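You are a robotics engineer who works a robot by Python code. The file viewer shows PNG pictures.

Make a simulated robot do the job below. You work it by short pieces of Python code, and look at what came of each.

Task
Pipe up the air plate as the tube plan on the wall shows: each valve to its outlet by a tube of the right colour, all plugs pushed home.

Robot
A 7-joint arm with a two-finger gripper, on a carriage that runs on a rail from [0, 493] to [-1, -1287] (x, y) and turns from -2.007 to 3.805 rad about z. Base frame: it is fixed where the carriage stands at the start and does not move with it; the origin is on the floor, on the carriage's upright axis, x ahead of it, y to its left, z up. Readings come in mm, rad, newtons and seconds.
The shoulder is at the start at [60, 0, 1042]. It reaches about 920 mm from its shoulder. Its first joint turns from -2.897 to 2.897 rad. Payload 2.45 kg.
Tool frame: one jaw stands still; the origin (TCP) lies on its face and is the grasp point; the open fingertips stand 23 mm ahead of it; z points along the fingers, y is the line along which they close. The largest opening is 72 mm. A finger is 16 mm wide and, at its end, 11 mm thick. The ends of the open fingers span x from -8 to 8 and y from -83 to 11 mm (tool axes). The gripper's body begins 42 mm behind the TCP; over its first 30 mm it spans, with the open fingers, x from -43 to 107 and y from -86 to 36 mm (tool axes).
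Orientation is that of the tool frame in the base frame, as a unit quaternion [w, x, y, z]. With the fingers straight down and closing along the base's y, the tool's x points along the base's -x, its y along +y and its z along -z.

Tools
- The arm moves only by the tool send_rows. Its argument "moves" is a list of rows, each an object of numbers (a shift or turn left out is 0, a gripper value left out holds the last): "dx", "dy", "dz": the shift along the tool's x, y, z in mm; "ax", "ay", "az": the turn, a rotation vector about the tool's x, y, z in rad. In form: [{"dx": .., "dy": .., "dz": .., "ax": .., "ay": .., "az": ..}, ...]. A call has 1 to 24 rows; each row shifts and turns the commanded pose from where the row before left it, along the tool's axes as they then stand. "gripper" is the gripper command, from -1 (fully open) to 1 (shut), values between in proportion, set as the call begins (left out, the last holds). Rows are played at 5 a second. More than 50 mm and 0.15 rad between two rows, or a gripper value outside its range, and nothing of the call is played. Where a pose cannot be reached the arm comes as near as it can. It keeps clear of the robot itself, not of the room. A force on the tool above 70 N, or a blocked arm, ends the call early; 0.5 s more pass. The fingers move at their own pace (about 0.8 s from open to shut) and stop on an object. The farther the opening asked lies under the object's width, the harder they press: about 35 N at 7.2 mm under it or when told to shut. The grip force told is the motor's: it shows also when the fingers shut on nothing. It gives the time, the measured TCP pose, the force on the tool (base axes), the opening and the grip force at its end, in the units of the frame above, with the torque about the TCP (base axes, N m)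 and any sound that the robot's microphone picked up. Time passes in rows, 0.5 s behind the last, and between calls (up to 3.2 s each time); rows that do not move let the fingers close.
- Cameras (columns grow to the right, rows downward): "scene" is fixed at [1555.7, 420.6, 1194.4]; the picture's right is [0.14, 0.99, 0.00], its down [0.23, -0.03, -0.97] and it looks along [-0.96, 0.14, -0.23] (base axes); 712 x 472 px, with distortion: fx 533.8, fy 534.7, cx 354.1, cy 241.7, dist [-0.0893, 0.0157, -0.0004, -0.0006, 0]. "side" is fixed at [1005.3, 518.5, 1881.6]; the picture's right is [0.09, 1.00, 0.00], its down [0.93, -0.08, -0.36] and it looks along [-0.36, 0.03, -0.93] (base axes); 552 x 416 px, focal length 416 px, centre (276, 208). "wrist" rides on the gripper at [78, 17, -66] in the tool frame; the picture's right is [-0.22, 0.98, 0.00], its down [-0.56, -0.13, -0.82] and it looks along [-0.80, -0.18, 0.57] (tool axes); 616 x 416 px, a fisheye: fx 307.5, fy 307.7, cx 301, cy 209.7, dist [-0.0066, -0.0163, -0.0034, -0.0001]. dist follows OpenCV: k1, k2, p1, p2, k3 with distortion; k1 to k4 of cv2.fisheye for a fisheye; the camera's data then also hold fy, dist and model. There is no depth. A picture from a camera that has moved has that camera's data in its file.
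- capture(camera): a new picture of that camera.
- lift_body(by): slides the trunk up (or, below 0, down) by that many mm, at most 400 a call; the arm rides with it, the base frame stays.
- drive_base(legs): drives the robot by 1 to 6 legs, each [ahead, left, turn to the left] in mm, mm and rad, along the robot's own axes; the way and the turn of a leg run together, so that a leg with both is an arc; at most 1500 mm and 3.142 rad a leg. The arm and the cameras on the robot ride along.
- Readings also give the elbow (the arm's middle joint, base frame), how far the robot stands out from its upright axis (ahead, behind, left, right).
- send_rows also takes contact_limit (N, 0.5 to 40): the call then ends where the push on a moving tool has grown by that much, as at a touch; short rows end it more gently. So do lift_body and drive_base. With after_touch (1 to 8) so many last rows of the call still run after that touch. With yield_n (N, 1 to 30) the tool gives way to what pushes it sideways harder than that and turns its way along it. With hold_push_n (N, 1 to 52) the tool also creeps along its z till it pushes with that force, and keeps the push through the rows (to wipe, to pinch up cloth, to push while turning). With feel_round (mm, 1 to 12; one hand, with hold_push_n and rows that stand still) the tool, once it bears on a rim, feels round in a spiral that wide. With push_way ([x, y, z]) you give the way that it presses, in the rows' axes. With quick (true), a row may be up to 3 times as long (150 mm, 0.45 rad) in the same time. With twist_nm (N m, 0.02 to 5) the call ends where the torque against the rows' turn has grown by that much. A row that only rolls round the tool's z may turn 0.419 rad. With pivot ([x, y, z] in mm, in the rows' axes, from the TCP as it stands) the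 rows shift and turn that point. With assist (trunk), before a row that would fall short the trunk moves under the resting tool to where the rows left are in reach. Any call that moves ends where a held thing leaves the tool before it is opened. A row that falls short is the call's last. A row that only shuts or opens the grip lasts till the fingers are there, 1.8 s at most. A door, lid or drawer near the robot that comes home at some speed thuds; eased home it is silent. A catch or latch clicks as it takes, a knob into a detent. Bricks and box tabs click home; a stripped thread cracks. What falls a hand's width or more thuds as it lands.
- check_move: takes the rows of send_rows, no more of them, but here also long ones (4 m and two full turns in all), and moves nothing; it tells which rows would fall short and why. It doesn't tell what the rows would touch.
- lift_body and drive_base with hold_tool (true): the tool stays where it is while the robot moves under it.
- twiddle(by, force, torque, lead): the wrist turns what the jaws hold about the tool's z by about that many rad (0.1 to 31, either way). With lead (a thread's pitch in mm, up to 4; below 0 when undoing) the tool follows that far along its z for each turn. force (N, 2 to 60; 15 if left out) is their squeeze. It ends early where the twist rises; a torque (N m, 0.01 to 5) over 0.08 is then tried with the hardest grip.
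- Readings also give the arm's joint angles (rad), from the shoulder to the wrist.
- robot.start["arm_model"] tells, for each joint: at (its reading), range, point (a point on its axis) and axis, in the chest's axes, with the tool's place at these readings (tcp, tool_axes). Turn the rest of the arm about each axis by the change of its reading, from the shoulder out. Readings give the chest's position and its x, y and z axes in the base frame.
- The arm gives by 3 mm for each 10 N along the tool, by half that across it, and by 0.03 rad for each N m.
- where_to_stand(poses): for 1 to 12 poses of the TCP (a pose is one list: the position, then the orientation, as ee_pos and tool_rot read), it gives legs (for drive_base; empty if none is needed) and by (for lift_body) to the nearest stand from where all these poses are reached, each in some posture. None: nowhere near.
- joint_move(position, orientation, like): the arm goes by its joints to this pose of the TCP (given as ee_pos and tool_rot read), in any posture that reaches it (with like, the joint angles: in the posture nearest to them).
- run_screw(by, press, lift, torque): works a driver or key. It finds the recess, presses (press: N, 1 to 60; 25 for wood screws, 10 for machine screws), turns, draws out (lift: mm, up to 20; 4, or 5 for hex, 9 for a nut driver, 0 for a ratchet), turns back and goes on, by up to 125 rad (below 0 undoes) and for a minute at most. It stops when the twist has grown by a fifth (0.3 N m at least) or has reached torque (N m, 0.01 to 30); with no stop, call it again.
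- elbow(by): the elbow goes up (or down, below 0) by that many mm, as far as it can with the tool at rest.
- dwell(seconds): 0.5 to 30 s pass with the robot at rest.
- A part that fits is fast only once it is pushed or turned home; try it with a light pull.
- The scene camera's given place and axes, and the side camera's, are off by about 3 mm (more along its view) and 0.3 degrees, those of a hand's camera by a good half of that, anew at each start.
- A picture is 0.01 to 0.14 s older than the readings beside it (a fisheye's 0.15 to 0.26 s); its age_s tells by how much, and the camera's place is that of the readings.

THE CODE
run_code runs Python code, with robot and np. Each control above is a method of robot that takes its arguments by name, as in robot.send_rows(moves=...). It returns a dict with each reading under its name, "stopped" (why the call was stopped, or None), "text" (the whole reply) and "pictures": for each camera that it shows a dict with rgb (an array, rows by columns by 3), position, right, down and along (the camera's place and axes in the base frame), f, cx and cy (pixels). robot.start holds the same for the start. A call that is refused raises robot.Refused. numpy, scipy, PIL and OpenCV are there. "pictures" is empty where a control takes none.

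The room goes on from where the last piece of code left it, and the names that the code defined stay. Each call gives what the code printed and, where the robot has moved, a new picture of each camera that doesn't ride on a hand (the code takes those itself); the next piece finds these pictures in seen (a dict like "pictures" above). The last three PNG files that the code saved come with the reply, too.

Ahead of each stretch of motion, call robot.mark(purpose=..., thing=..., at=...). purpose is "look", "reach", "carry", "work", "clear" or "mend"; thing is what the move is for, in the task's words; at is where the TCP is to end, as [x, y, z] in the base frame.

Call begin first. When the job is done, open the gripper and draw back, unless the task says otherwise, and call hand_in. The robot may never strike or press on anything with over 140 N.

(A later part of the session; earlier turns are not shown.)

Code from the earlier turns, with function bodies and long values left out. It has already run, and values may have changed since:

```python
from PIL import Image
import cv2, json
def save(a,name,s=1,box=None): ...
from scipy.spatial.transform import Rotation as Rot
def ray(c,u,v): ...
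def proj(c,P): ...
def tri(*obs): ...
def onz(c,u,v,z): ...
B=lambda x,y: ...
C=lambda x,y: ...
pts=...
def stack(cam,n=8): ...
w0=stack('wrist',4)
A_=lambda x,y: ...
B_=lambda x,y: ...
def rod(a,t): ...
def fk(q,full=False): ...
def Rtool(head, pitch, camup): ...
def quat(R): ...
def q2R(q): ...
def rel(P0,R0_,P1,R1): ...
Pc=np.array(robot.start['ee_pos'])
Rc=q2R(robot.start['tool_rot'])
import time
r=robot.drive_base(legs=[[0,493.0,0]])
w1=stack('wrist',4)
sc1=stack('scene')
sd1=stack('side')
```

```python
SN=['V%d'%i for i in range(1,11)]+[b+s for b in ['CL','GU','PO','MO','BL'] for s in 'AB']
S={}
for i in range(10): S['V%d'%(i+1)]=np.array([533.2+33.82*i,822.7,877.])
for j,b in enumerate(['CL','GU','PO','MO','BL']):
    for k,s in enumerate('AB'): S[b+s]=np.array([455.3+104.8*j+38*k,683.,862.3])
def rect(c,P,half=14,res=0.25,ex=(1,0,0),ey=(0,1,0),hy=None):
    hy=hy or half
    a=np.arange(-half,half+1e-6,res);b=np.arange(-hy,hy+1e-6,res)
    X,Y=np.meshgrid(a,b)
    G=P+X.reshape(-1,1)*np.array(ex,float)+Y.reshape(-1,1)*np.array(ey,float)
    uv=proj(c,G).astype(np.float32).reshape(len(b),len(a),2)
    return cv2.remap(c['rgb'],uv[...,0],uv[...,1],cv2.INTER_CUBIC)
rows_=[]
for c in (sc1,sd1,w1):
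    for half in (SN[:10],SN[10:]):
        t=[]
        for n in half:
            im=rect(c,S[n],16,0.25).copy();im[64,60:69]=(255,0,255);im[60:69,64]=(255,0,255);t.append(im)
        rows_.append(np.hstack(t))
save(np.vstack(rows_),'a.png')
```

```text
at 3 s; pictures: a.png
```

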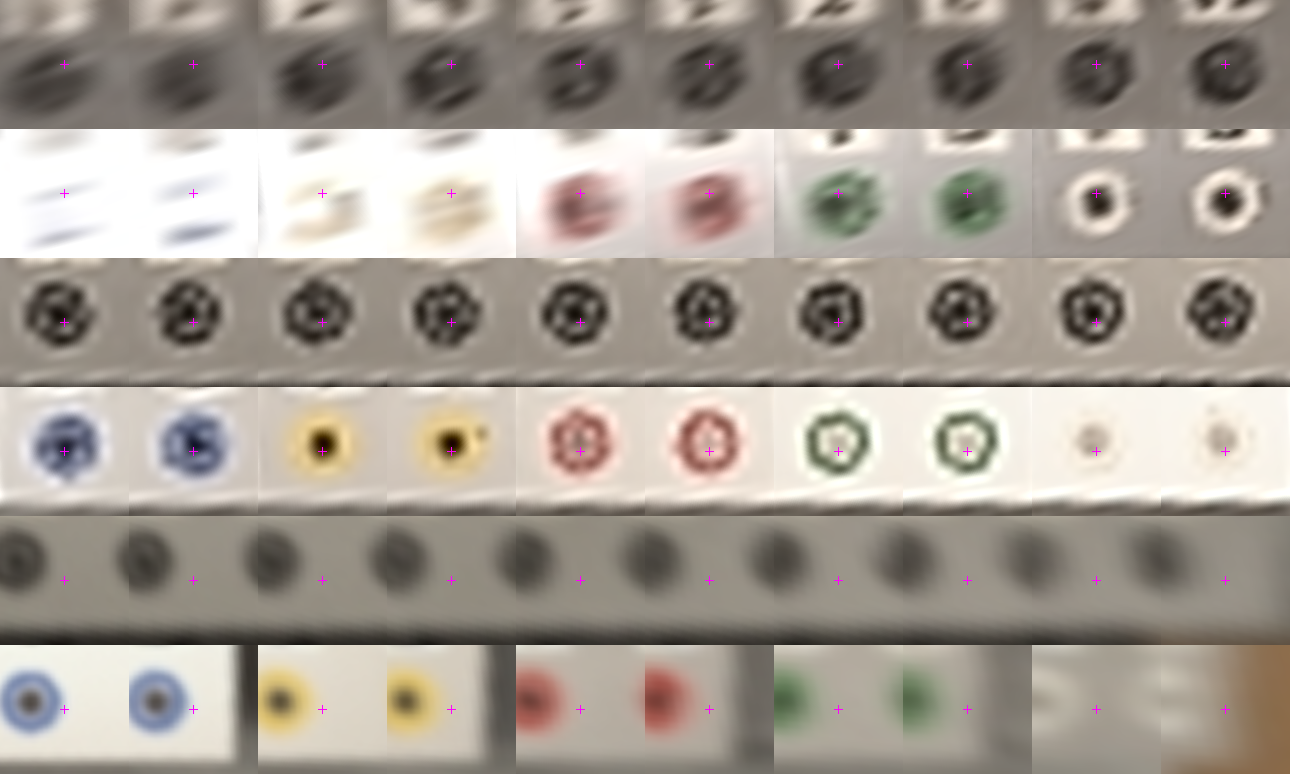

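```python
from scipy.optimize import least_squares, minimize
from scipy import ndimage as ndi
def symc(c,P,init=(0,0),rad=9.5,search=3.0):
    P0=P+np.array([init[0],init[1],0.])
    im=rect(c,P0,16,0.25).astype(float)
    n=int(rad/0.25);yy,xx=np.mgrid[-n:n+1,-n:n+1];m=(xx**2+yy**2)<=n*n
    best=None;s=int(search/0.25)
    for dy in range(-s,s+1):
        for dx in range(-s,s+1):
            w=im[64+dy-n:64+dy+n+1,64+dx-n:64+dx+n+1]
            a=w[m];b=w[::-1,::-1][m];a=a-a.mean(0);b=b-b.mean(0)
            e=((a-b)**2).sum()/((a**2).sum()+1e-6)
            if best is None or e<best[0]: best=(e,dx,dy)
    Pq=P0+np.array([best[1]*.25,best[2]*.25,0])
    return proj(c,Pq)[0],best[0],Pq-P
OBS=[] # (camera key, point name, uv, sigma px)
CAM={'scene':sc1,'side':sd1,'w1':w1}
for n in SN:
    out=[n]
    for key,init in (('scene',(-1,3)),('side',(0,-2)),('w1',None)):
        if key=='scene' and n in('CLA','CLB','GUA','GUB','V1','V2'): continue
        if key=='w1':
            if n in('BLA','BLB'): continue
            init=(-(11.5+(S[n][0]-533)*0.018),-4.8) if n[0]=='V' else (-(8.5+(S[n][0]-455)*0.017),-2)
        uv,e,d=symc(CAM[key],S[n],init)
        OBS.append((key,n,uv,0.25 if key!='scene' else 0.3));out+=[key,round(e,2),d[:2]]
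    print(*out)
```

```text
V1 side 0.4 [-1.2 -2. ] w1 0.05 [-12.   -4.5]
V2 side 0.63 [-1.2 -2.2] w1 0.06 [-12.6  -4.5]
V3 scene 0.42 [-2.2  4.2] side 0.28 [-1.2 -2.2] w1 0.03 [-13.2  -4.5]
V4 scene 0.81 [-2.   3.8] side 0.49 [-1.2 -2. ] w1 0.01 [-13.8  -4.8]
V5 scene 0.88 [-0.2  3.2] side 0.09 [-1.2 -2.2] w1 0.03 [-14.4  -4.8]
V6 scene 0.39 [0.  2.8] side 0.21 [-1.2 -2.5] w1 0.02 [-15.  -5.]
V7 scene 0.91 [-0.8  3. ] side 0.45 [-1.5 -2.2] w1 0.02 [-15.4  -4.8]
V8 scene 0.24 [-0.2  2.5] side 0.31 [-1.5 -2.8] w1 0.03 [-15.8  -4.8]
V9 scene 0.31 [0.2 2.2] side 0.43 [-1.  -2.5] w1 0.05 [-16.6  -4.8]
V10 scene 0.53 [0.2 2. ] side 0.38 [-1.2 -3. ] w1 0.02 [-17.2  -5.3]
CLA side 0.21 [ 0.5 -1.5] w1 0.03 [-8.5 -1.8]
CLB side 0.33 [ 0.5 -1.5] w1 0.04 [-9.4 -1.8]
GUA side 0.04 [ 0.2 -1.8] w1 0.02 [-10.5  -1.8]
GUB side 0.09 [ 0.  -1.8] w1 0.02 [-11.4  -2. ]
POA scene 0.45 [0. 4.] side 0.19 [-0.2 -2. ] w1 0.03 [-12.8  -2. ]
POB scene 0.24 [0.8 3.5] side 0.24 [-0.2 -2.2] w1 0.02 [-13.5  -2.2]
MOA scene 0.54 [1.2 3. ] side 0.25 [-0.2 -2. ] w1 0.02 [-14.6  -2. ]
MOB scene 0.24 [1.2 2.8] side 0.17 [-0.2 -2.2] w1 0.01 [-15.5  -2.2]
BLA scene 0.07 [0.5 2.2] side 0.11 [-1.  -2.8]
BLB scene 0.07 [0.2 2. ] side 0.11 [-1.  -2.8]
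at 3 s; pictures: none, as the robot has not moved
```

```python
st=r
Pc=np.array(r['ee_pos']);Rc=q2R(r['tool_rot'])
def draw(c,pts,box,s,lines=None,col=(255,0,255)):
    im=np.array(Image.fromarray(c['rgb'][box[1]:box[3],box[0]:box[2]]).resize((int((box[2]-box[0])*s),int((box[3]-box[1])*s)),Image.BICUBIC))
    f=lambda uv:((uv-np.array(box[:2])+.5)*s-.5)
    if pts is not None and len(pts):
        for u in f(proj(c,pts)): cv2.drawMarker(im,(int(round(u[0])),int(round(u[1]))),col,cv2.MARKER_CROSS,7,1)
    for L in (lines or []):
        u=f(proj(c,L));cv2.polylines(im,[(u*16).round().astype(np.int32)],False,col,1,cv2.LINE_AA,4)
    return im
tips=np.array([[x,y,23] for x in(-8,8) for y in(0,11,-72,-83)]+[[x,y,-42] for x in(-20,20) for y in(36,-86)],float)
save(np.hstack([draw(sc1,Pc+tips@Rc.T,(295,100,375,180),9),draw(sd1,Pc+tips@Rc.T,(215,30,295,110),9)]),'a.png')
save(draw(w1,Pc+tips@Rc.T,(30,90,450,330),3.5),'b.png')
```

```text
at 3 s; pictures: a.png, b.png
```

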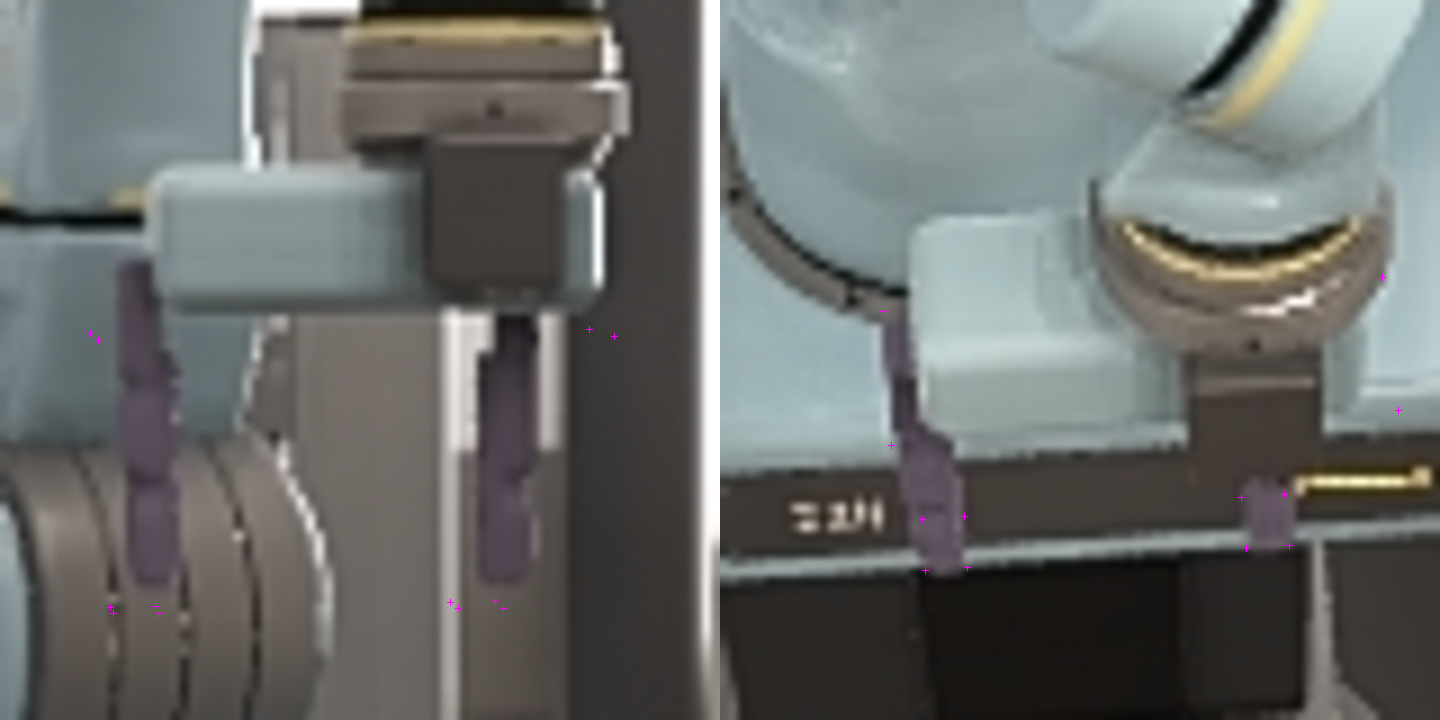

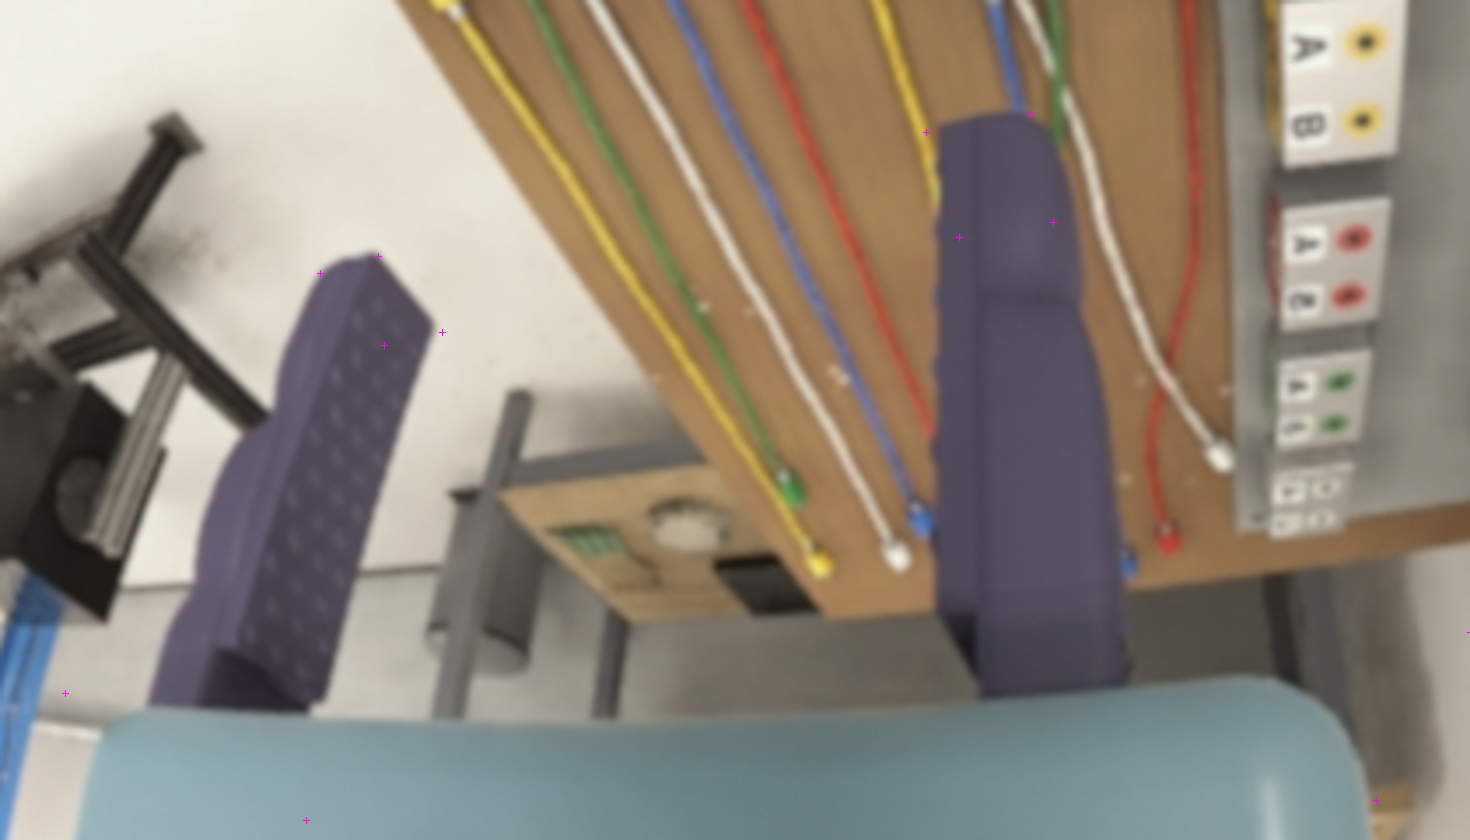

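```python
np.set_printoptions(precision=4)
for c,s_ in ((w0,robot.start),(w1,st)):
    P=np.array(s_['ee_pos']);R=q2R(s_['tool_rot'])
    print(R.T@(c['position']-P),R.T@c['right'],R.T@c['down'],R.T@c['along'])
for i in range(3):
    c=robot.capture(camera='wrist')['pictures']['wrist'];print(c['position'],c['along'])
np.set_printoptions(precision=1)
```

```text
[ 78.1  18.1 -65.9] [-0.219   0.9757  0.0011] [-0.5594 -0.1246 -0.8195] [-0.7995 -0.1802  0.5731]
[ 78.2024  18.3876 -64.0438] [-0.2194  0.9757  0.0004] [-0.5579 -0.1253 -0.8204] [-0.8004 -0.1803  0.5717]
[ 316.2  583.5 1169.8] [ 0.7985 -0.1835 -0.5733]
[ 316.2  583.5 1169.8] [ 0.7985 -0.1835 -0.5733]
[ 316.2  583.5 1169.8] [ 0.7985 -0.1835 -0.5733]
at 3 s; pictures: none, as the robot has not moved
```

```python
MP=np.array([78.1,17.4,-65.8]);MR=np.array([[-0.2192,0.9757,0.0008],[-0.5587,-0.125,-0.82],[-0.8,-0.1802,0.5724]]).T
U,_,V=np.linalg.svd(MR);MR=U@V
def camR(c): return np.stack([c['right'],c['down'],c['along']],1)
def mkcam(c,P,R):
    d=dict(c);d['position']=P;d['right'],d['down'],d['along']=R[:,0],R[:,1],R[:,2];return d
def adj(c,x): # x: shift (camera axes), rotvec (camera axes)
    R=camR(c);U,_,V=np.linalg.svd(R);R=U@V
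    return mkcam(c,np.array(c['position'])+R@x[:3],R@Rot.from_rotvec(x[3:6]).as_matrix())
def layout(g):
    o={};th=g[0];ex=np.array([np.cos(th),np.sin(th),0]);ey=np.array([-ex[1],ex[0],0])
    for i in range(10): o['V%d'%(i+1)]=np.array([g[1],g[2],g[3]])+ex*g[4]*(i-4.5)
    for j,b in enumerate(['CL','GU','PO','MO','BL']):
        for k,s in enumerate('AB'): o[b+s]=np.array([g[5],g[6],g[7]])+ex*(g[8]*(j-2)+g[9]*(k-.5))
    return o
G0=np.array([0,680,820,872,34,680,681,857,105,38.])
toolcam=mkcam(w1,MP,MR)
px=lambda x,y,box,s:np.array([box[0]+(x+.5)/s-.5,box[1]+(y+.5)/s-.5])
# finger corners in the wrist picture (tool frame)
FING=[((8,0,23),px(938,126,(30,90),3.5)),((8,-72,23),px(374,252,(30,90),3.5)),((-8,-72,23),px(436,325,(30,90),3.5))]
KNOWN=[('scene',Pc+Rc@np.array([-4,5.5,23]),px(504,584,(295,100),9),0.5),('scene',Pc+Rc@np.array([-4,-77.5,23]),px(152,587,(295,100),9),0.5),
       ('side',Pc+Rc@np.array([-8,5.5,23]),px(1270-720,549,(215,30),9),0.5),('side',Pc+Rc@np.array([-8,-77.5,23]),px(945-720,575,(215,30),9),0.5)]
P00=np.array(robot.start['ee_pos']);R00=q2R(robot.start['tool_rot'])
KNOWN+=[('scene',P00+R00@np.array([-4,5.5,23]),np.array(A_(398,843)[1:]),0.6),('scene',P00+R00@np.array([-4,-77.5,23]),np.array(A_(198,850)[1:]),0.6)]
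SOCKFIX=[] # (name, xyz, sigma xyz) from touch
def solve():
    wk=[k for k in CAM if k not in('scene','side')]
    def un(x):
        cams={'scene':adj(CAM['scene'],x[0:6]),'side':adj(CAM['side'],x[6:12])}
        for i,k in enumerate(wk): cams[k]=adj(adj(CAM[k],x[12:18]),x[28+6*i:34+6*i])
        return cams,layout(G0+x[18:28])
    def f(x):
        cams,L=un(x);e=[]
        e+=list(x[0:6]/[3,3,5,.005,.005,.005])+list(x[6:12]/[3,3,5,.005,.005,.005])+list(x[12:18]/[1.6,1.6,2.5,.003,.003,.003])
        e+=list(x[18:28]/[.05,50,50,50,5,50,50,50,5,5])
        for i in range(len(wk)): e+=list(x[28+6*i:34+6*i]/[.6,.6,.6,.002,.002,.002])
        for k in cams:
            ob=[o for o in OBS if o[0]==k]
            if ob: e+=list(((proj(cams[k],[L[o[1]] for o in ob])-np.array([o[2] for o in ob]))/np.array([o[3] for o in ob])[:,None]).ravel())
        for k,P,uv,s in KNOWN: e+=list((proj(cams[k],P)[0]-uv)/s)
        tc=adj(toolcam,x[12:18])
        for P,uv in FING: e+=list((proj(tc,P)[0]-uv)/1.5)
        for n,P,s in SOCKFIX: e+=list((L[n]-P)/s)
        return np.array(e)
    s=least_squares(f,np.zeros(28+6*len(wk)),loss='soft_l1',x_scale='jac')
    cov=np.linalg.inv(s.jac.T@s.jac);x=s.x
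    np.set_printoptions(precision=4)
    print('rms',np.sqrt((s.fun**2).mean()));print('scene',x[:6],'\nside',x[6:12],'\nmount',x[12:18],np.sqrt(np.diag(cov))[12:18]);print('layout',G0+x[18:28],'\nsd',np.sqrt(np.diag(cov))[18:28])
    np.set_printoptions(precision=1)
    return x,*un(x)
X,cams,L=solve()
for k in cams:
    ob=[o for o in OBS if o[0]==k];print(k,np.abs(proj(cams[k],[L[o[1]] for o in ob])-np.array([o[2] for o in ob])).max(0))
```

```text
rms 0.3652975302388601
scene [-1.2197  2.4422 -1.317  -0.0031 -0.0039 -0.0006] 
side [ 0.0627 -0.9199  2.1442  0.0005  0.001  -0.0025] 
mount [ 0.2075 -0.9328  1.5766 -0.0004  0.0012  0.0006] [0.7613 0.5114 1.1936 0.0021 0.0024 0.0024]
layout [ -0.0008 679.5976 823.644  869.7012  34.0389 679.4633 683.506  854.7867 105.0528  38.055 ] 
sd [0.0021 1.256  1.2411 1.1754 0.0939 1.092  1.0392 1.056  0.2809 0.2703]
scene [0.1 0.1]
side [0.1 0.2]
w1 [0.1 0.1]
at 3 s; pictures: none, as the robot has not moved
```

```python
scC,sdC,w1C=cams['scene'],cams['side'],cams['w1']
recam=lambda c0,c:(lambda d:(d.update(rgb=c['rgb']),d)[1])(dict(c0))
for k,(b,c) in pts.items(): print(k,*tri((scC,)+B(*b)[1:],(sdC,)+C(*c)[1:]))
for b,c in (((497,338),(368,706)),((604,436),(440,880)),((696,444),(508,897)),((316,670),(226,1180))): print('speck',*tri((scC,)+B(*b)[1:],(sdC,)+C(*c)[1:]))
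def top(c,z,x0=330,x1=1030,y0=310,y1=720,res=0.5):
    im=rect(c,np.array([(x0+x1)/2,(y0+y1)/2,z]),(x1-x0)/2,res,(1,0,0),(0,-1,0),(y1-y0)/2).copy()
    for x in range(int(np.ceil(x0/50)*50),x1+1,50):
        cv2.line(im,(int((x-x0)/res),0),(int((x-x0)/res),10),(255,255,255));cv2.putText(im,str(x),(int((x-x0)/res)-14,24),0,.45,(255,255,255),1,cv2.LINE_AA)
    for y in range(int(np.ceil(y0/50)*50),y1+1,50):
        cv2.line(im,(0,int((y1-y)/res)),(10,int((y1-y)/res)),(255,255,255));cv2.putText(im,str(y),(12,int((y1-y)/res)+5),0,.45,(255,255,255),1,cv2.LINE_AA)
    return im
save(top(sdC,828),'a.png');save(top(w1C,828,340,620,320,660,0.3),'b.png');save(top(scC,828,780,1020,320,680,0.3),'c.png')
```

```text
v1 [526.7 823.7 869.9] [0.48, 0.48]
v10 [833.1 823.3 869.4] [0.24, 0.24]
v5 [662.1 823.5 869.7] [0.01, 0.01]
blA [870.6 683.1 855.2] [0.24, 0.24]
blB [908.3 683.1 854.9] [0.38, 0.38]
moA [765.7 683.3 855. ] [0.39, 0.39]
moB [803.8 683.4 855.2] [0.6, 0.6]
poA [660.  683.  854.8] [0.18, 0.18]
poB [698.3 682.9 854.9] [0.09, 0.09]
screw1 [954.5 648.3 824.4] [0.11, 0.11]
screw2 [954.7 868.5 825.5] [0.72, 0.72]
tabcorner [1046.4  900.6  815.7] [0.28, 0.28]
tab2 [309.9 319.2 818.9] [1.05, 1.05]
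tab3 [311.2 900.4 818.7] [2.09, 2.09]
y1n [939.4 348.3 831. ] [0.39, 0.39]
y1f [462.2 349.3 829.9] [0.32, 0.32]
g1n [844.2 362.2 828.5] [0.49, 0.49]
g1f [367.5 383.4 829. ] [0.33, 0.33]
w1n [937.2 403.9 828.7] [0.31, 0.31]
bl2n [988.1 555.  827.5] [0.08, 0.08]
r2n [958.6 587.3 826. ] [0.26, 0.26]
r2f [489.4 624.2 829.6] [0.37, 0.37]
speck [777.1 528.6 818.9] [0.32, 0.32]
speck [889.4 564.  818.7] [0.45, 0.45]
speck [903.2 605.  818.7] [0.36, 0.36]
speck [1047.9  423.4  819.1] [0.14, 0.14]
at 3 s; pictures: a.png, b.png, c.png
```

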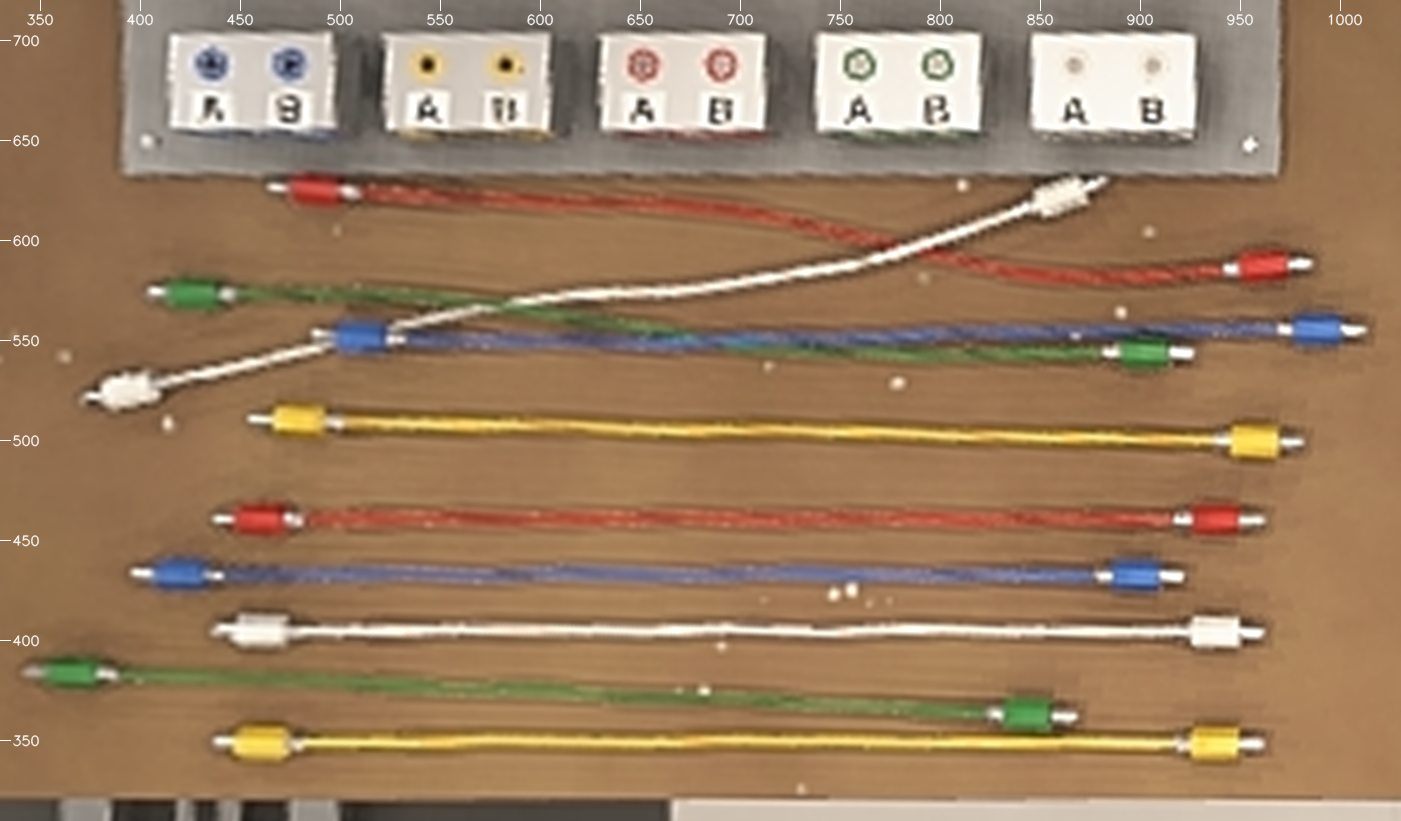

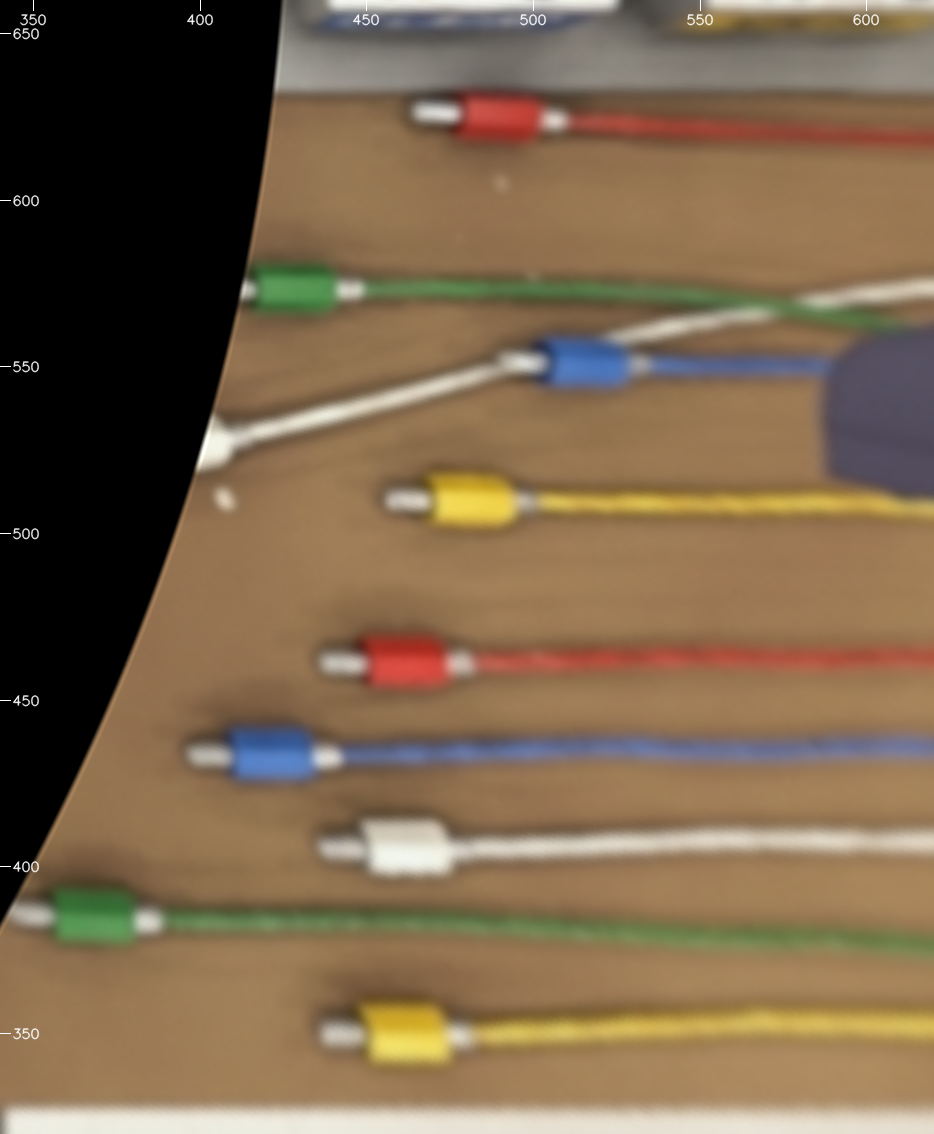

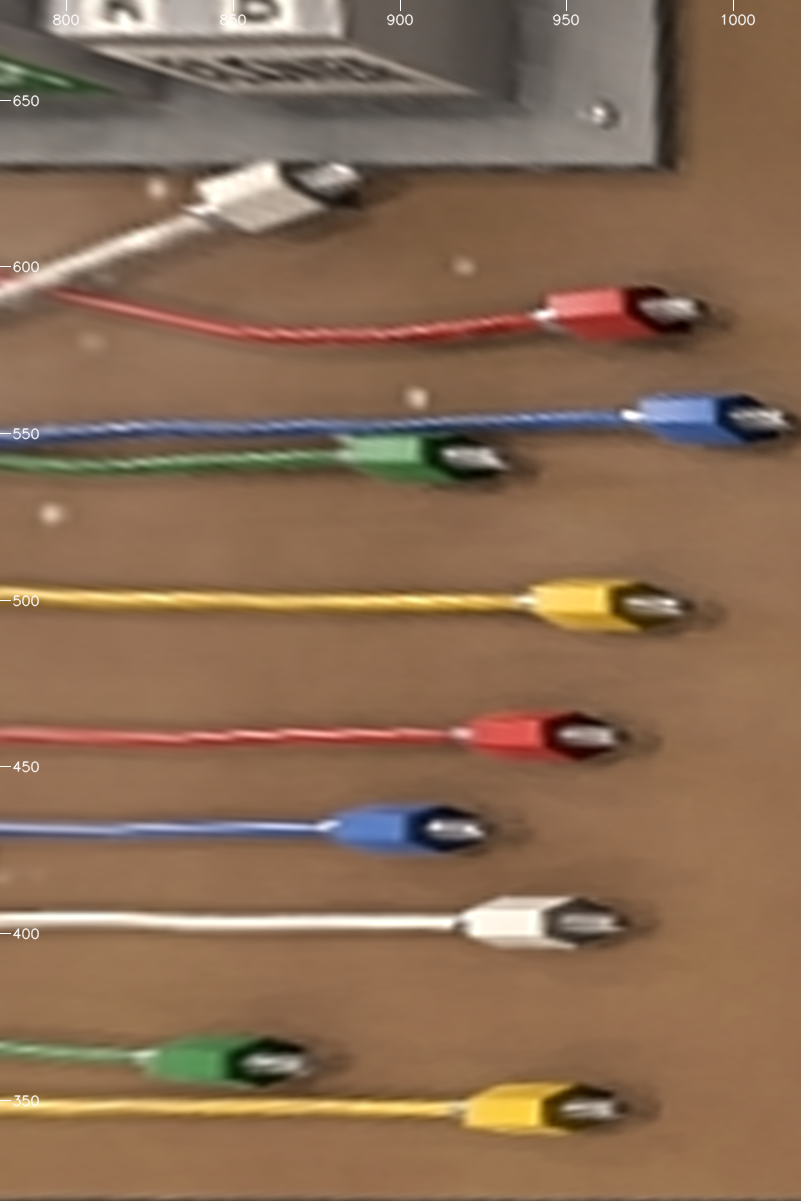

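```python
ZT=819.0
DIM=dict(R=7.8,Lb=24.,Lt=13.,rt=3.1,Lf=8.,rf=3.3,ru=2.6)
def frame_t(t,roll=0,up=(0,0,1)):
    t=np.array(t,float);t/=np.linalg.norm(t);up=np.array(up,float)
    if abs(t@up)>0.95: up=np.array([1.,0,0])
    l=np.cross(up,t);l/=np.linalg.norm(l);u=np.cross(t,l)
    return np.stack([t,l*np.cos(roll)+u*np.sin(roll),-l*np.sin(roll)+u*np.cos(roll)],1)
def tdir(head,pitch=0): 
    h,p=np.radians(head),np.radians(pitch);return np.array([np.cos(h)*np.cos(p),np.sin(h)*np.cos(p),-np.sin(p)])
def ring(Cc,F,s,r,n): a=np.arange(n)*2*np.pi/n;return Cc+F[:,0]*s+r*(np.cos(a)[:,None]*F[:,1]+np.sin(a)[:,None]*F[:,2])
def plug_polys(c,Cc,F,D=None,stub=14):
    D=D or DIM;h=D['Lb']/2;eye=np.array(c['position'])
    a=ring(Cc,F,h,D['R'],6);b=ring(Cc,F,-h,D['R'],6);body=[]
    for i in range(6):
        j=(i+1)%6;m=(a[i]+a[j]+b[i]+b[j])/4
        if (m-Cc)@(eye-m)>0: body.append(np.array([a[i],a[j],b[j],b[i]]))
    s=(eye-Cc)@F[:,0]
    if s>h: body.append(a)
    if s<-h: body.append(b)
    tip=[np.vstack([ring(Cc,F,h,D['rt'],12),ring(Cc,F,h+D['Lt']-1.5,D['rt'],12),ring(Cc,F,h+D['Lt'],D['rt']-1,12)])]
    fer=[np.vstack([ring(Cc,F,-h,D['rf'],12),ring(Cc,F,-h-D['Lf'],D['rf'],12)])]
    tub=[np.vstack([ring(Cc,F,-h-D['Lf'],D['ru'],12),ring(Cc,F,-h-D['Lf']-stub,D['ru'],12)])]
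    order=(tub+fer+body+tip) if s>0 else (tip+body+fer+tub)
    return [cv2.convexHull(proj(c,p).astype(np.float32))[:,0] for p in order]
def plug_cost(c,Cc,F,box,mask,sig,D=None,ss=4):
    x0,y0,x1,y1=box;W,H=x1-x0,y1-y0
    polys=plug_polys(c,Cc,F,D,40);lay=[];cover=np.zeros((H*ss,W*ss),np.float32)
    for p in polys[::-1]:
        m=np.zeros((H*ss,W*ss),np.uint8)
        q=((p-[x0,y0]+.5)*ss-.5);cq=q.mean(0);d=q-cq;q=q-0.5*d/np.maximum(np.linalg.norm(d,axis=1,keepdims=True),1e-6)
        cv2.fillConvexPoly(m,(q*64).round().astype(np.int32),255,cv2.LINE_AA,6)
        m=np.minimum(m.astype(np.float32)/255,1-cover);cover+=m
        lay.append(cv2.GaussianBlur(cv2.resize(m,(W,H),interpolation=cv2.INTER_AREA),(0,0),sig)[mask])
    bg=1-np.sum(lay,0);yy,xx=np.nonzero(mask)
    A=np.stack(lay+[bg,bg*(xx/W-.5),bg*(yy/H-.5)],1).astype(float);Y=c['rgb'][y0:y1,x0:x1][mask].astype(float)
    co=np.linalg.solve(A.T@A+0.3*np.eye(A.shape[1]),A.T@(Y-Y.mean(0)))
    e=np.linalg.norm(A@co+Y.mean(0)-Y,axis=1)
    return np.mean(np.sqrt(1+(e/15)**2)-1)
def plug_win(c,Cc,F,grow=5.,excl=None):
    D=dict(DIM);D.update(R=DIM['R']+grow,rt=DIM['rt']+grow,rf=DIM['rf']+grow,ru=DIM['ru']+grow,Lt=DIM['Lt']+grow,Lb=DIM['Lb']+2)
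    ps=plug_polys(c,Cc,F,D,6);al=np.vstack(ps);H,W=c['rgb'].shape[:2]
    x0,y0=np.maximum(np.floor(al.min(0)).astype(int)-4,0);x1,y1=np.minimum(np.ceil(al.max(0)).astype(int)+5,[W,H])
    m=np.zeros((y1-y0,x1-x0),np.uint8)
    for p in ps: cv2.fillConvexPoly(m,(p-[x0,y0]).round().astype(np.int32),1)
    m=cv2.dilate(m,np.ones((3,3),np.uint8))
    if excl is not None: m[excl[y0:y1,x0:x1]]=0
    return (x0,y0,x1,y1),m>0
SIG=lambda c:1.3 if c.get('model')=='fisheye' else 0.55
def fit_plug(cs,x,y,head,z=None,pitch=0,roll=0,free=(0,1,3),excl=None,grow=5.,prior=None):
    p=np.array([x,y,ZT+6.8 if z is None else z,head,pitch,roll],float);sc_=np.array([1,1,1,3,3,8.]);free=list(free)
    mk=lambda p:(p[:3],frame_t(tdir(p[3],p[4]),np.radians(p[5])))
    for it in range(2):
        wins=[plug_win(c,*mk(p),grow,None if excl is None else excl[i]) for i,c in enumerate(cs)]
        def f(v):
            q=p.copy();q[free]+=v*sc_[free]
            return sum(plug_cost(c,*mk(q),*w,SIG(c)) for c,w in zip(cs,wins))
        n=len(free);s=minimize(f,np.zeros(n),method='Nelder-Mead',options=dict(initial_simplex=np.vstack([np.zeros(n),np.eye(n)*(1.5 if it==0 else .7)]),xatol=.04,fatol=1e-4,maxfev=400))
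        p[free]+=s.x*sc_[free]
    return p,s.fun
def show_plug(c,Cc,F,size=420,half=None,col=(255,0,255),extra=None):
    ps=plug_polys(c,Cc,F,None,4);al=np.vstack(ps);m=(al.min(0)+al.max(0))/2
    half=half or int(max(np.ptp(al,axis=0).max()*0.85,16));x0,y0=(m-half).round().astype(int);s=size/(2*half)
    M=np.array([[s,0,(.5-x0)*s-.5],[0,s,(.5-y0)*s-.5]])
    im=cv2.warpAffine(c['rgb'],M,(size,size),flags=cv2.INTER_CUBIC)
    for p in ps+[proj(c,e) for e in (extra or [])]: cv2.polylines(im,[(((p-[x0,y0]+.5)*s-.5)*16).round().astype(np.int32)],True,col,1,cv2.LINE_AA,4)
    return im
mkp=lambda p:(p[:3],frame_t(tdir(p[3],p[4]),np.radians(p[5])))
ims=[]
for nm,cs,g in [('Y2N',[w1C,sdC],(481,509.5,180)),('R1N',[w1C,sdC],(461,461,180)),('Y2F',[scC,sdC],(957,499,0)),('W2F',[scC,sdC],(861,622,22))]:
    t0=time.time();p,e=fit_plug(cs,*g,free=(0,1,2,3));print(nm,p,round(e,3),round(time.time()-t0,1))
    ims.append(np.vstack([show_plug(c,*mkp(p),360) for c in cs]))
save(np.hstack(ims),'a.png')
```

```text
Y2N [480.8 509.2 824.8 178.9   0.    0. ] 1.554 1.4
R1N [461.1 460.5 825.8 179.9   0.    0. ] 1.058 1.2
Y2F [957.8 499.3 825.5  -1.4   0.    0. ] 2.16 1.3
W2F [860.1 622.6 825.4  19.3   0.    0. ] 3.194 1.3
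at 3 s; pictures: a.png
```

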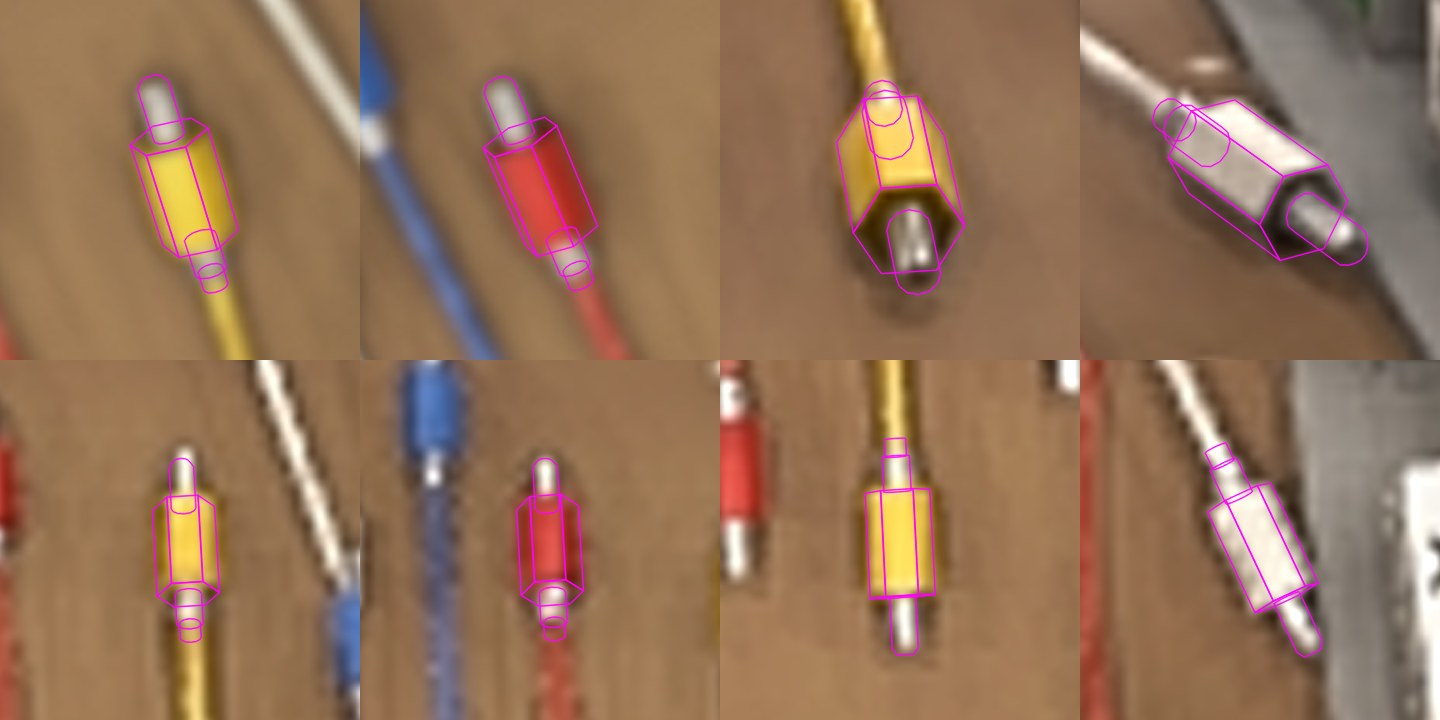

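```python
from scipy.interpolate import PchipInterpolator, CubicSpline
from scipy.spatial.transform import RotationSpline
class St: pass
ST=St();ST.P=np.array(st['ee_pos']);ST.R=q2R(st['tool_rot']);ST.r=st;ST.log=[]
def meas(r=None):
    r=r or ST.r;return np.array(r['ee_pos'],float),q2R(r['tool_rot'])
def gcmd(w): return float(np.clip(1-2*w/72,-1,1))
def path(wps,piv=(0,0,0),vs=42.,vr=0.135,P0=None,R0=None,end=0.22,start=0.35):
    """smooth rows through waypoints [(P_tcp,R)...]; the point piv (tool frame) follows a shape-keeping spline"""
    piv=np.array(piv,float);P0=ST.P if P0 is None else P0;R0=ST.R if R0 is None else R0
    Ps=np.array([P0+R0@piv]+[np.array(P,float)+R@piv for P,R in wps]);Rs=[R0]+[R for P,R in wps]
    dr=[Rot.from_matrix(a.T@b).as_rotvec() for a,b in zip(Rs[:-1],Rs[1:])]
    seg=np.array([max(np.linalg.norm(Ps[i+1]-Ps[i])/vs,np.linalg.norm(dr[i])/vr,0.02) for i in range(len(dr))])
    u=np.r_[0,np.cumsum(seg)];fp=PchipInterpolator(u,Ps)
    qs=[Rot.from_matrix(Rs[0]).as_quat()]
    for R in Rs[1:]:
        q=Rot.from_matrix(R).as_quat();qs.append(q if q@qs[-1]>0 else -q)
    fq=PchipInterpolator(u,np.array(qs))
    uu=np.linspace(0,u[-1],600);RR=Rot.from_quat(fq(uu));PP=fp(uu)-RR.apply(piv)
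    ds=np.maximum(np.linalg.norm(np.diff(PP,axis=0),axis=1)/vs,(RR[:-1].inv()*RR[1:]).magnitude()/vr)+1e-9
    s=np.r_[0,np.cumsum(ds)];tot=s[-1]
    for n in range(1,200):
        k=np.arange(n);v=np.minimum(1,np.minimum(start+0.4*k,end+0.33*(n-1-k)))
        if v.sum()>=tot: break
    ss=np.cumsum(v)/v.sum()*tot;ui=np.interp(ss,s,uu);ui[-1]=u[-1]
    Ri=Rot.from_quat(fq(ui));Pi=fp(ui)-Ri.apply(piv)
    return [(Pi[i],Ri[i].as_matrix()) for i in range(n)]
def torows(poses,P0=None,R0=None):
    P=ST.P if P0 is None else P0;R=ST.R if R0 is None else R0;o=[]
    for P1,R1 in poses: o.append(rel(P,R,P1,R1));P,R=P1,R1
    return o
def chk(poses):
    idx=np.unique(np.linspace(0,len(poses)-1,min(24,len(poses))).round().astype(int))
    return robot.check_move(moves=torows([poses[i] for i in idx]))['text']
def brief(r):
    P,R=meas(r);e=Rot.from_matrix(R@ST.R.T).as_rotvec()
    keys=[k for k in r if k not in('text','pictures','clock','ee_pos','tool_rot','wrist_force','ft_torque','gripper_width','finger_force','joint angles','elbow','trunk travel left (down, up)','robot x, y, heading','stands out','chest position','chest axes','stopped')]
    print('t',r['clock'],'P',P,'err',P-ST.P,(e*1000).round(),'F',r['wrist_force'],'T',r['ft_torque'],'w',r['gripper_width'],r['finger_force'],'stop',r['stopped'],{k:r[k] for k in keys})
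def send(poses,grip=None,quiet=False,**kw):
    for i in range(0,len(poses),24):
        ch=poses[i:i+24];a=dict(moves=torows(ch),**kw)
        if grip is not None and i==0: a['gripper']=grip
        r=robot.send_rows(**a);ST.r=r;ST.P,ST.R=ch[-1];ST.log.append({k:v for k,v in r.items() if k!='pictures'})
        if not quiet: brief(r)
        P,R=meas(r)
        if r['stopped'] or np.linalg.norm(P-ST.P)>8 or 'hold_push_n' in kw:
            ST.P,ST.R=P,R
            if r['stopped']: return r
    return r
def ik(P,R,q,chest=np.array([-0.6,489.3,1042.]),it=40):
    q=np.array(q,float)
    for _ in range(it):
        p,r_,ps,ax=fk(q,True);e=np.r_[(P-chest-p)/300,Rot.from_matrix(R@r_.T).as_rotvec()]
        if np.abs(e).max()<1e-4: break
        J=np.vstack([np.cross(ax,p-ps).T/300,ax.T]);dq=J.T@np.linalg.solve(J@J.T+1e-4*np.eye(6),e)
        q+=dq*min(1,0.3/np.abs(dq).max())
    return q,np.abs(e).max()
def simj(poses,every=4):
    q=np.array(ST.r['joint angles']);o=[]
    for P,R in poses: q,e=ik(P,R,q);o.append(np.r_[q,e,np.linalg.norm(P-R[:,2]*181.6-[59.4,489.3,1042])])
    o=np.array(o);np.set_printoptions(precision=2);print(o[list(range(0,len(o)-1,every))+[len(o)-1]]);np.set_printoptions(precision=1);return o
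def grasp_pose(p,opt='A',a=None,s=None,clear=0.8,half=7.8,gap=0.):
    a=a or (42 if opt=='A' else 56);s=(2 if opt=='A' else 0) if s is None else s
    R=Rtool(p[3],a,opt=='A');ar=np.radians(a)
    gz=23-((p[2]-ZT-clear)-8*np.cos(ar))/np.sin(ar)
    g=np.array([0,-half-gap,gz]);return p[:3]+tdir(p[3])*s-R@g,R
def Rins(head,opt='A',a=None):
    a=a or (42 if opt=='A' else 56);return Rtool(head,90-a,opt=='B')
UP=np.array([0,0,1.])
pW2F=np.array([860.1,622.6,825.6,20,0,0])
Pg,Rg=grasp_pose(pW2F,'B',gap=2.5)
p1=path([(Pg+np.array([-15,-5,45]),Rg)]);print(len(p1),chk(p1))
Pl=np.array([770,590,1100.])
rz=lambda t:Rot.from_rotvec([0,0,np.radians(t)]).as_matrix()
for sg in (1,-1):
    p2=path([(Pl,Rg)],P0=p1[-1][0],R0=p1[-1][1])
    Ri=Rins(5,'B');Pi=L['BLB']+UP*60-Ri@np.array([0,-7,21])
    p3=path([(Pl+[20,20,0],Rtool(10,45,False)@rz(sg*90)),(Pi,Ri)],P0=Pl,R0=Rg)
    print(sg,'tube exit at half roll',-(Rtool(10,45,False)@rz(sg*90))@(Rg.T@tdir(20)))
    simj(p1+p2+p3,6);print(chk(p1+p2+p3))
```

```text
14 every row is in reach
1 tube exit at half roll [-0.5  0.7  0.4]
[[ -0.38   0.08  -0.17   2.13  -0.27   1.07  -0.1    0.   426.5 ]
 [ -0.24   0.58  -0.09   1.75  -0.     0.59  -0.27   0.   530.81]
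 [ -0.12   1.12   0.06   1.02   0.02   0.51  -0.45   0.   676.04]
 [ -0.09   0.83   0.07   1.16  -0.02   0.67  -0.51   0.   653.9 ]
 [ -0.11   0.72  -0.     1.19   0.04   0.73  -0.29   0.   648.46]
 [ -0.25   0.72  -0.22   1.24   0.29   0.61   0.39   0.   640.1 ]
 [ -0.4    0.77  -0.44   1.24   0.57   0.5    1.07   0.   640.71]
 [ -0.46   0.99  -0.54   1.11   0.94   0.37   1.69   0.   661.62]
 [ -0.49   1.32  -0.77   0.81   1.18   0.34   2.48   0.   701.95]
 [ -0.49   1.34  -0.79   0.79   1.19   0.34   2.53   0.   704.06]]
every row is in reach
-1 tube exit at half roll [-0.2 -0.9  0.4]
[[ -0.38   0.08  -0.17   2.13  -0.27   1.07  -0.1    0.   426.5 ]
 [ -0.24   0.58  -0.09   1.75  -0.     0.59  -0.27   0.   530.81]
 [ -0.12   1.12   0.06   1.02   0.02   0.51  -0.45   0.   676.04]
 [ -0.09   0.83   0.07   1.16  -0.02   0.67  -0.51   0.   653.9 ]
 [ -0.07   0.73   0.09   1.17  -0.14   0.76  -0.72   0.   651.96]
 [ -0.05   0.73   0.19   1.21  -0.37   0.61  -1.23   0.   645.63]
 [ -0.05   0.8    0.24   1.23  -0.62   0.34  -1.63   0.   641.9 ]
 [ -0.18   1.07   0.12   1.    -0.94   0.25  -1.99   0.   678.67]
 [ -0.21   1.24   0.12   0.79  -1.07   0.26  -2.22   0.   704.06]]
every row is in reach
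at 3 s; pictures: scene, side
```

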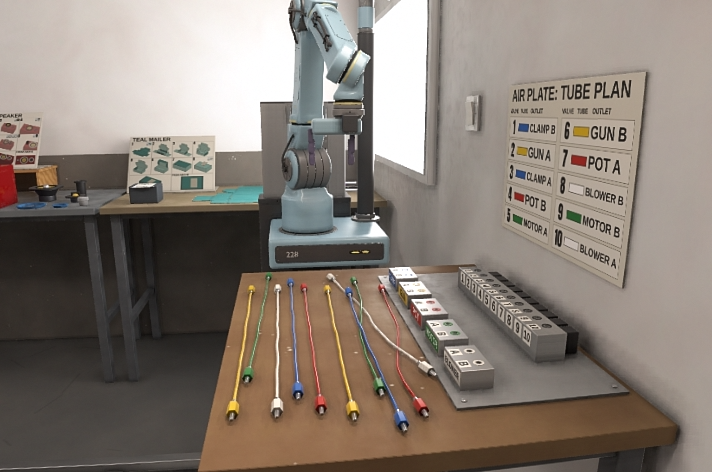

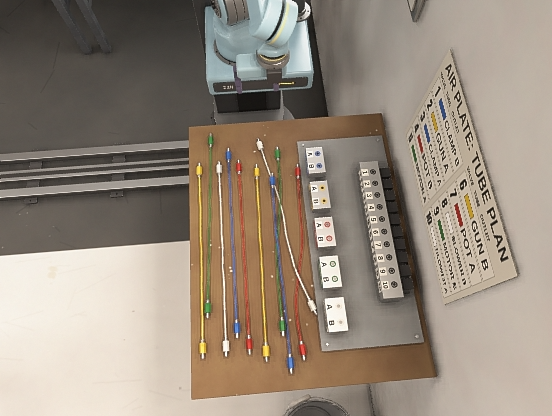

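```python
robot.mark(purpose='reach',thing='white tube for valve 8 to BLOWER B',at=[float(v) for v in Pg])
r=send(p1,grip=gcmd(27));print(r['text'])
WP=[]
def wrist(n=2):
    c=stack('wrist',n);P,R=meas();WP.append((c,P,R,ST.P.copy(),ST.R.copy()))
    return c
def wcal(c): return adj(c,X[12:18])
w2=wrist();c=wcal(w2)
P,R=meas();print(R.T@(w2['position']-P),ST.R.T@(w2['position']-ST.P))
save(draw(c,[L[n] for n in SN],(0,0,616,416),2.4,[np.vstack([q,q[:1]]) for q in (ring(*mkp(pW2F),12,7.8,6),ring(*mkp(pW2F),-12,7.8,6))]),'a.png')
```

```text
t 6.3 P [830.7 624.1 889. ] err [0.4 0.9 0.7] [ 1.  0. -2.] F [-0.1, 0.0, 0.9] T [0.04, -0.01, 0.01] w 27.0 0.2 stop None {"joints allow a turn about the tool's z of": [4.189, -3.142]}
clock: 6.3
ee_pos: [830.7, 624.1, 889.0]
tool_rot: [0.288, -0.165, 0.942, 0.051]
wrist_force: [-0.1, 0.0, 0.9]
ft_torque: [0.04, -0.01, 0.01]
gripper_width: 27.0
finger_force: 0.2
joint angles: [-0.113, 1.145, 0.087, 0.976, -0.023, 0.517, -0.44]
elbow: [441.0, 538.7, 1177.1]
joints allow a turn about the tool's z of: [4.189, -3.142]
trunk travel left (down, up): [-525.0, 65.0]
robot x, y, heading: [-1.7, 488.5, -0.004]
stands out: [860.0, 228.0, 277.0, 1988.0]
chest position: [0.5, 490.8, 1043.0]
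chest axes: [[1.0, -0.0045, 0.0], [0.0045, 1.0, 0.0], [0.0, 0.0, 1.0]]
[ 78.8  18.2 -67.5] [ 77.9  19.1 -67.7]
at 6 s; pictures: scene, side, a.png
```

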